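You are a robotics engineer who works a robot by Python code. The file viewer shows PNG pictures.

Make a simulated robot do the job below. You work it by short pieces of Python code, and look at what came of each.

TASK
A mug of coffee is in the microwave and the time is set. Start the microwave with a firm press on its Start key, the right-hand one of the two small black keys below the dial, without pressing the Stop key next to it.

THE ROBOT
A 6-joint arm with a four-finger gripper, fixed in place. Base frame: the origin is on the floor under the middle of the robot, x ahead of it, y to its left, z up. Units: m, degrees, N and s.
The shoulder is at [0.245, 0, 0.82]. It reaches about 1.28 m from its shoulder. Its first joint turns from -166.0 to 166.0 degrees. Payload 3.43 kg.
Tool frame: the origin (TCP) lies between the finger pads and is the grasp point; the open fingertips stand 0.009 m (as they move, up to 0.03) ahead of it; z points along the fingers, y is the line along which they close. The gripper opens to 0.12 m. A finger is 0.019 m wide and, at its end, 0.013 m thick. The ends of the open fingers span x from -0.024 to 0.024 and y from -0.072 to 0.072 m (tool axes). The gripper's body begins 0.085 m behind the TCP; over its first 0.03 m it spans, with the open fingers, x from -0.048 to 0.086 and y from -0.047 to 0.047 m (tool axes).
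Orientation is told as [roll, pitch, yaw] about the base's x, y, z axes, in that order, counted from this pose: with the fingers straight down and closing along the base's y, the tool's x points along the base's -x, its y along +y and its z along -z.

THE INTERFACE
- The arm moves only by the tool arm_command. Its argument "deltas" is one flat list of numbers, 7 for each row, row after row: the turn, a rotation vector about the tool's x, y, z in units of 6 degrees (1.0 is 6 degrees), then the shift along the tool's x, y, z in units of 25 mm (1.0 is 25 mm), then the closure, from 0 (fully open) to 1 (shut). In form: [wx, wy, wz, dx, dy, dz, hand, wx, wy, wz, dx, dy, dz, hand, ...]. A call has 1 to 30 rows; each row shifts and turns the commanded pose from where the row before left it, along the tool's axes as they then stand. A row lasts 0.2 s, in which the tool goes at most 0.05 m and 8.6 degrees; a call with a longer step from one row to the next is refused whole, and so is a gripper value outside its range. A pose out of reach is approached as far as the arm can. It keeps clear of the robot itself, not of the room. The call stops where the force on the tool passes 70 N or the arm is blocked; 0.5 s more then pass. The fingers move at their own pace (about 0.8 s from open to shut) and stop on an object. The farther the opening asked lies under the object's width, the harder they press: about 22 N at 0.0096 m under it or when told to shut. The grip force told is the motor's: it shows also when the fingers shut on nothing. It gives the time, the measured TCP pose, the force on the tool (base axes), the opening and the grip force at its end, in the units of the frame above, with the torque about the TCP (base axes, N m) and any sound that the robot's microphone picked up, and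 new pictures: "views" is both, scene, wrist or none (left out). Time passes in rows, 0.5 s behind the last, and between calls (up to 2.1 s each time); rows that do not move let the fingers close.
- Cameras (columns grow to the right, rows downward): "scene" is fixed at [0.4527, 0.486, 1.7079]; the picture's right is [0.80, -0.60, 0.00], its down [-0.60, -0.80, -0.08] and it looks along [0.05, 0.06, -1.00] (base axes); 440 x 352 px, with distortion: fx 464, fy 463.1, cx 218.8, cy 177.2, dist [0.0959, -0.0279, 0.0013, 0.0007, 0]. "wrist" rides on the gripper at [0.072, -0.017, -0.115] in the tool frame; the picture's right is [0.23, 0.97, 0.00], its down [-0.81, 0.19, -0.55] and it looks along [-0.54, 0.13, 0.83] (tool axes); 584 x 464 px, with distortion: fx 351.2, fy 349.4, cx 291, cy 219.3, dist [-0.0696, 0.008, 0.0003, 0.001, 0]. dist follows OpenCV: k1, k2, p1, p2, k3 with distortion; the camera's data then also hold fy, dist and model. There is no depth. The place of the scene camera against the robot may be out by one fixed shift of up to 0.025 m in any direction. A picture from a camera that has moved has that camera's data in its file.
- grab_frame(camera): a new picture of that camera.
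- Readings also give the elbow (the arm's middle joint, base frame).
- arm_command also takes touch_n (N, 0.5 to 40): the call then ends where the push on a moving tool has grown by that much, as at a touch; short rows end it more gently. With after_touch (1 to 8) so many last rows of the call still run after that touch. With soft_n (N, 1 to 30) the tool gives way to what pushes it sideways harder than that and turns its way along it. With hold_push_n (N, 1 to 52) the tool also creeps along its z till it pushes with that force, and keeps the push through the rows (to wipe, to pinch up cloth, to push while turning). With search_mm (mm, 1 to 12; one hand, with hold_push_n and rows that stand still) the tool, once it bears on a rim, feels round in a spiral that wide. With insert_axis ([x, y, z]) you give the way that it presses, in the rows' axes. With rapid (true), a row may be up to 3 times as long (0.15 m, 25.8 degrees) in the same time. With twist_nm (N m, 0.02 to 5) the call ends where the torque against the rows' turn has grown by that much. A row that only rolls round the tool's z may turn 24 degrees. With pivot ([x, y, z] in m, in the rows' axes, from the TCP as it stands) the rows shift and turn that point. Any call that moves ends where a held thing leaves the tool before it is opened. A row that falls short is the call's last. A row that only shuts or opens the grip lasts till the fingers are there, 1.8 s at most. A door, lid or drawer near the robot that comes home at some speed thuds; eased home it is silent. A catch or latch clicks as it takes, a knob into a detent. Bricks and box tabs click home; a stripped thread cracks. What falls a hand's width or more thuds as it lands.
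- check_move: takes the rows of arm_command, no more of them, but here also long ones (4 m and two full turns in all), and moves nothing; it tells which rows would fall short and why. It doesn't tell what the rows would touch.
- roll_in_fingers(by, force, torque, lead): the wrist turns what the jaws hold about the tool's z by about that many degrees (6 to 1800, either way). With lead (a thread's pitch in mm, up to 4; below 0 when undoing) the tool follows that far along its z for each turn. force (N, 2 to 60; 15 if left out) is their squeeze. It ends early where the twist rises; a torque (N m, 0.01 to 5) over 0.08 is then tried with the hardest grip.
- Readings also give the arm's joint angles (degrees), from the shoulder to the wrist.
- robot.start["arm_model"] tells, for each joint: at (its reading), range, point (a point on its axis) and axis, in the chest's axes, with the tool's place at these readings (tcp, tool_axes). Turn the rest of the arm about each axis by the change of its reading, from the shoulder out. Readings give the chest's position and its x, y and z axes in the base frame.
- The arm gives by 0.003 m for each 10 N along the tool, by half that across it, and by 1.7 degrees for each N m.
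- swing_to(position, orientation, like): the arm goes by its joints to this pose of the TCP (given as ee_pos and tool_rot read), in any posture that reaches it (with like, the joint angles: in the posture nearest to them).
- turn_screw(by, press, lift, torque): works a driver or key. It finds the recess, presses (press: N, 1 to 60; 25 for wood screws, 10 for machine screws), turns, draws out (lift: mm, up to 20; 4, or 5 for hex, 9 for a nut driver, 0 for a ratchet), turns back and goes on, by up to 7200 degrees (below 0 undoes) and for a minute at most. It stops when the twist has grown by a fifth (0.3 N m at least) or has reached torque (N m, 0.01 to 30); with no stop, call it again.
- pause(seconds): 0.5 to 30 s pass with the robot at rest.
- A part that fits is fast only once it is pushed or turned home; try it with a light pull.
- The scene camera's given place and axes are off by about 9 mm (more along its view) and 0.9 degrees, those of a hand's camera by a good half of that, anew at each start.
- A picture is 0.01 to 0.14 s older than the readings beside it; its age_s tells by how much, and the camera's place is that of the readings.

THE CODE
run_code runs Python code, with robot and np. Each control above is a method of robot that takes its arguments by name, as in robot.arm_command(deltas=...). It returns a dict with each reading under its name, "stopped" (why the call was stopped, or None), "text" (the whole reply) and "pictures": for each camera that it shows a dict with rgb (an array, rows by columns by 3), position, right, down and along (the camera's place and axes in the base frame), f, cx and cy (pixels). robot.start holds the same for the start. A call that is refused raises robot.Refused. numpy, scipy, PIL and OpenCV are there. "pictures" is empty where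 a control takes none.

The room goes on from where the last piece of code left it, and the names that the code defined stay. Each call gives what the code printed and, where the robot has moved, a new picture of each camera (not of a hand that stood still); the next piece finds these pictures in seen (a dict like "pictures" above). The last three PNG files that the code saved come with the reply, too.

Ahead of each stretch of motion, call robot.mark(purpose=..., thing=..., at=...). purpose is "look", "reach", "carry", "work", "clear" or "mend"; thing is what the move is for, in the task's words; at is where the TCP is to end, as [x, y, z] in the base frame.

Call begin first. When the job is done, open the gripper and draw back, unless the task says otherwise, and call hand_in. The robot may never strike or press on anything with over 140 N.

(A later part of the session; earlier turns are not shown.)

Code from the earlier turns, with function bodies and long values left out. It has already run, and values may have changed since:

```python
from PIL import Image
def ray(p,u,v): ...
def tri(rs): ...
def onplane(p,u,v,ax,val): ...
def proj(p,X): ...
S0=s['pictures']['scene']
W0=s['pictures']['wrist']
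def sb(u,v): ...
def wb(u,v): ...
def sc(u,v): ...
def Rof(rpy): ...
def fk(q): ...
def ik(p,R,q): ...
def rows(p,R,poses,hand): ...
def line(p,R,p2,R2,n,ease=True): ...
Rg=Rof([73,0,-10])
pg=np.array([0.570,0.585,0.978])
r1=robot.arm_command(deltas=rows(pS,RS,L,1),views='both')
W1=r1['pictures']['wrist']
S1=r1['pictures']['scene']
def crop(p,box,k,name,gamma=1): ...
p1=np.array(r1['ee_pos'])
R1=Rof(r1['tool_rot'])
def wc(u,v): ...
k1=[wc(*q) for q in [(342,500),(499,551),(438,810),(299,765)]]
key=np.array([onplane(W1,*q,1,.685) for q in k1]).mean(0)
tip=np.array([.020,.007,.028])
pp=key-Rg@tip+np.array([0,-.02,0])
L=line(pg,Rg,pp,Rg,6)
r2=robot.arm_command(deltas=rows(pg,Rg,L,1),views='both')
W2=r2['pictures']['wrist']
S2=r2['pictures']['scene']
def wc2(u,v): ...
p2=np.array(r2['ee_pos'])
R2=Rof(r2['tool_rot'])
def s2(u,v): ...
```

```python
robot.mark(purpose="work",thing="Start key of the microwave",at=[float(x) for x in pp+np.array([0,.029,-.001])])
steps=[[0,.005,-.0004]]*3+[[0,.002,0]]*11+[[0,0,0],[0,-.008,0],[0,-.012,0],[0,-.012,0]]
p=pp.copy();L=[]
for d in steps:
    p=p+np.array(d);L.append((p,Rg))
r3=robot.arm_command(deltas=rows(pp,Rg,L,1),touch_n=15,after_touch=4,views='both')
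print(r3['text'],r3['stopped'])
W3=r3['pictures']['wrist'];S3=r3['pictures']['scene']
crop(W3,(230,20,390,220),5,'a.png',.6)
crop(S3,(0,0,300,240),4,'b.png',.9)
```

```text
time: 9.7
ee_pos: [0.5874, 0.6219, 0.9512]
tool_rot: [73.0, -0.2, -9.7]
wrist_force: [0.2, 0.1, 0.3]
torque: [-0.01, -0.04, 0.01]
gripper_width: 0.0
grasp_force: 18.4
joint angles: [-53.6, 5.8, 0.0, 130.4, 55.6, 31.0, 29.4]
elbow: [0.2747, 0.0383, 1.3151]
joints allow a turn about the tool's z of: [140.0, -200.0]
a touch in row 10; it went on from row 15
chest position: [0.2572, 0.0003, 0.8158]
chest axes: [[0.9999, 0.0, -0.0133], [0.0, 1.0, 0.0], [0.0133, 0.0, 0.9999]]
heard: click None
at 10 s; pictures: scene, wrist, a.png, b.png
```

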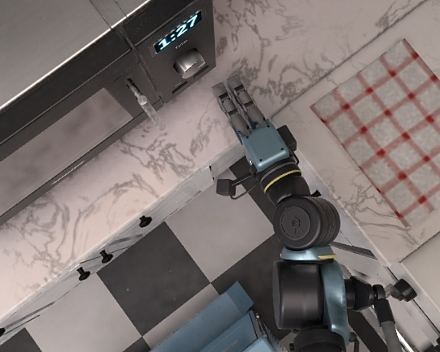

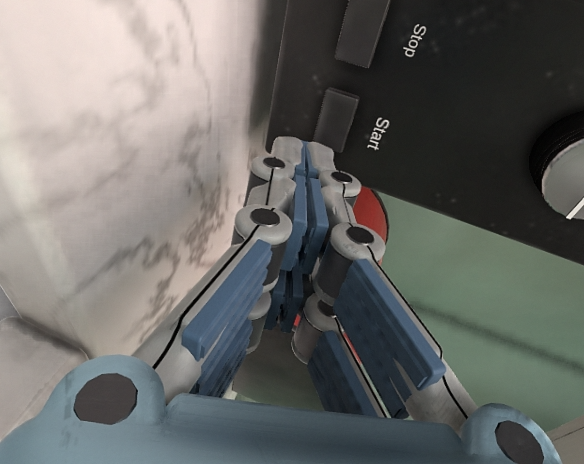

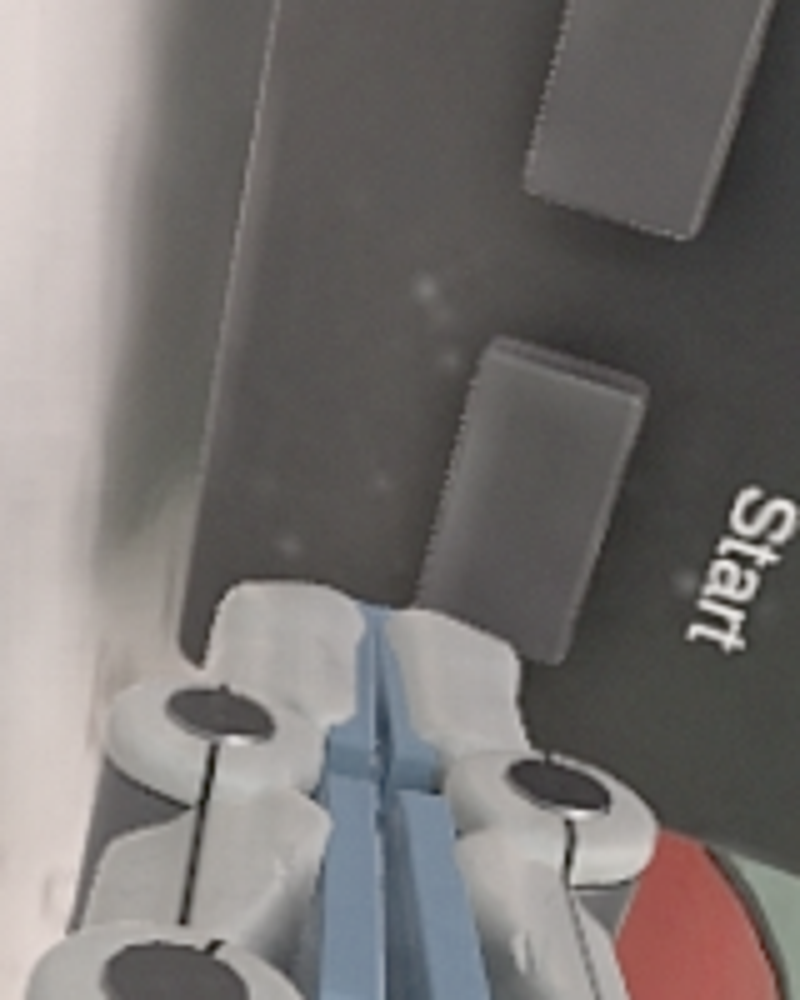

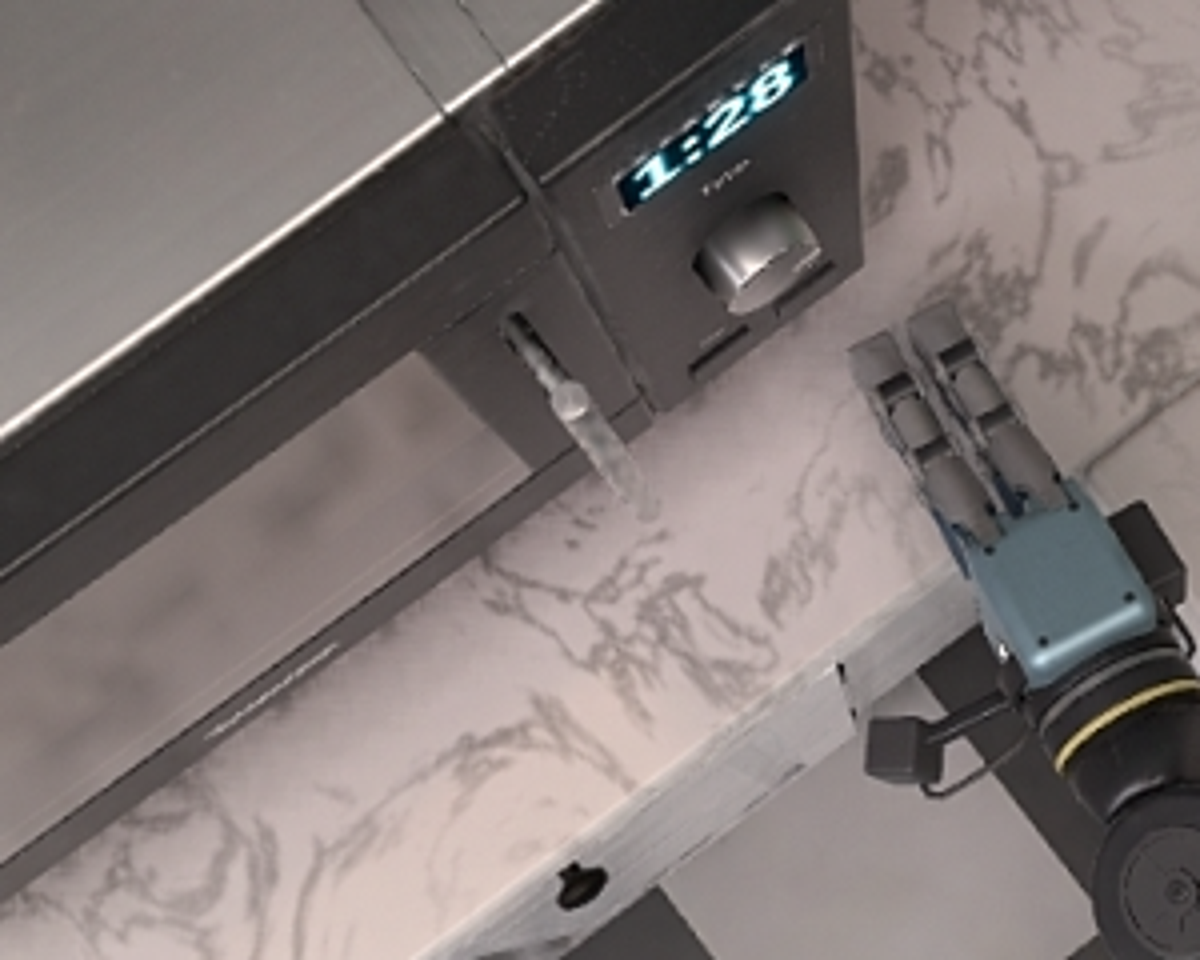

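```python
p3=np.array(r3['ee_pos']);pe=np.array([.56,.51,1.04])
robot.mark(purpose="clear",thing="Start key of the microwave",at=[float(x) for x in pe])
L=line(p3,Rg,pe,Rg,8)
r4=robot.arm_command(deltas=rows(p3,Rg,L,[1,1,1,1,0,0,0,0]),views='both')
print(r4['text'],r4['stopped'])
crop(r4['pictures']['scene'],(0,0,440,352),3,'b.png',.9)
```

```text
time: 12.9
ee_pos: [0.5609, 0.509, 1.0389]
tool_rot: [73.0, 0.2, -10.1]
wrist_force: [-0.2, 0.2, 1.0]
torque: [-0.01, 0.0, 0.01]
gripper_width: 0.1199
grasp_force: 0.1
joint angles: [-47.0, -13.9, 0.0, 114.9, 60.6, 36.5, 23.8]
elbow: [0.1652, -0.0871, 1.3049]
joints allow a turn about the tool's z of: [150.0, -190.0]
chest position: [0.2571, 0.0002, 0.8158]
chest axes: [[0.9999, 0.0, -0.0132], [0.0, 1.0, 0.0], [0.0132, 0.0, 0.9999]] None
at 14 s; pictures: scene, wrist, b.png
```

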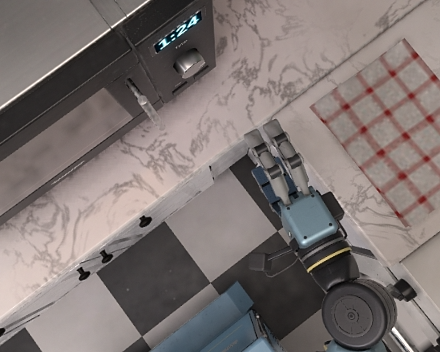

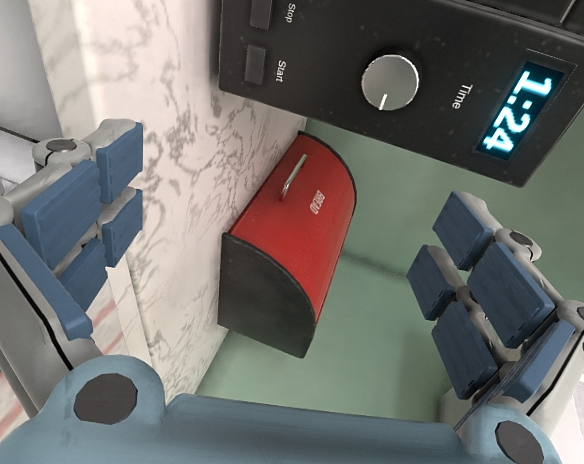

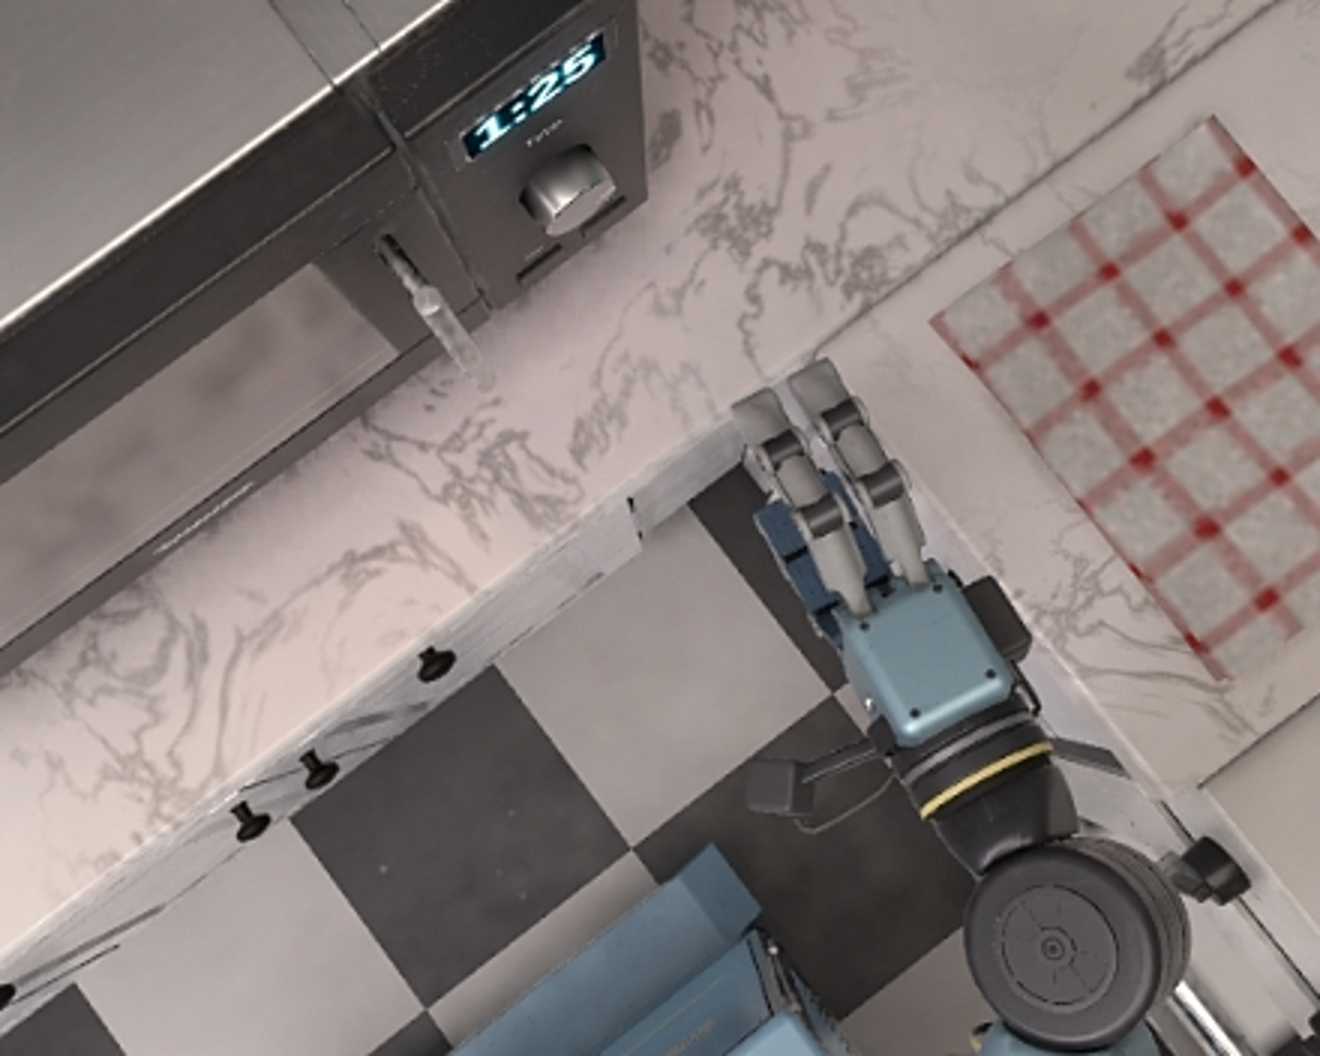

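Request:
hand_in()

```text
Handed in.
```

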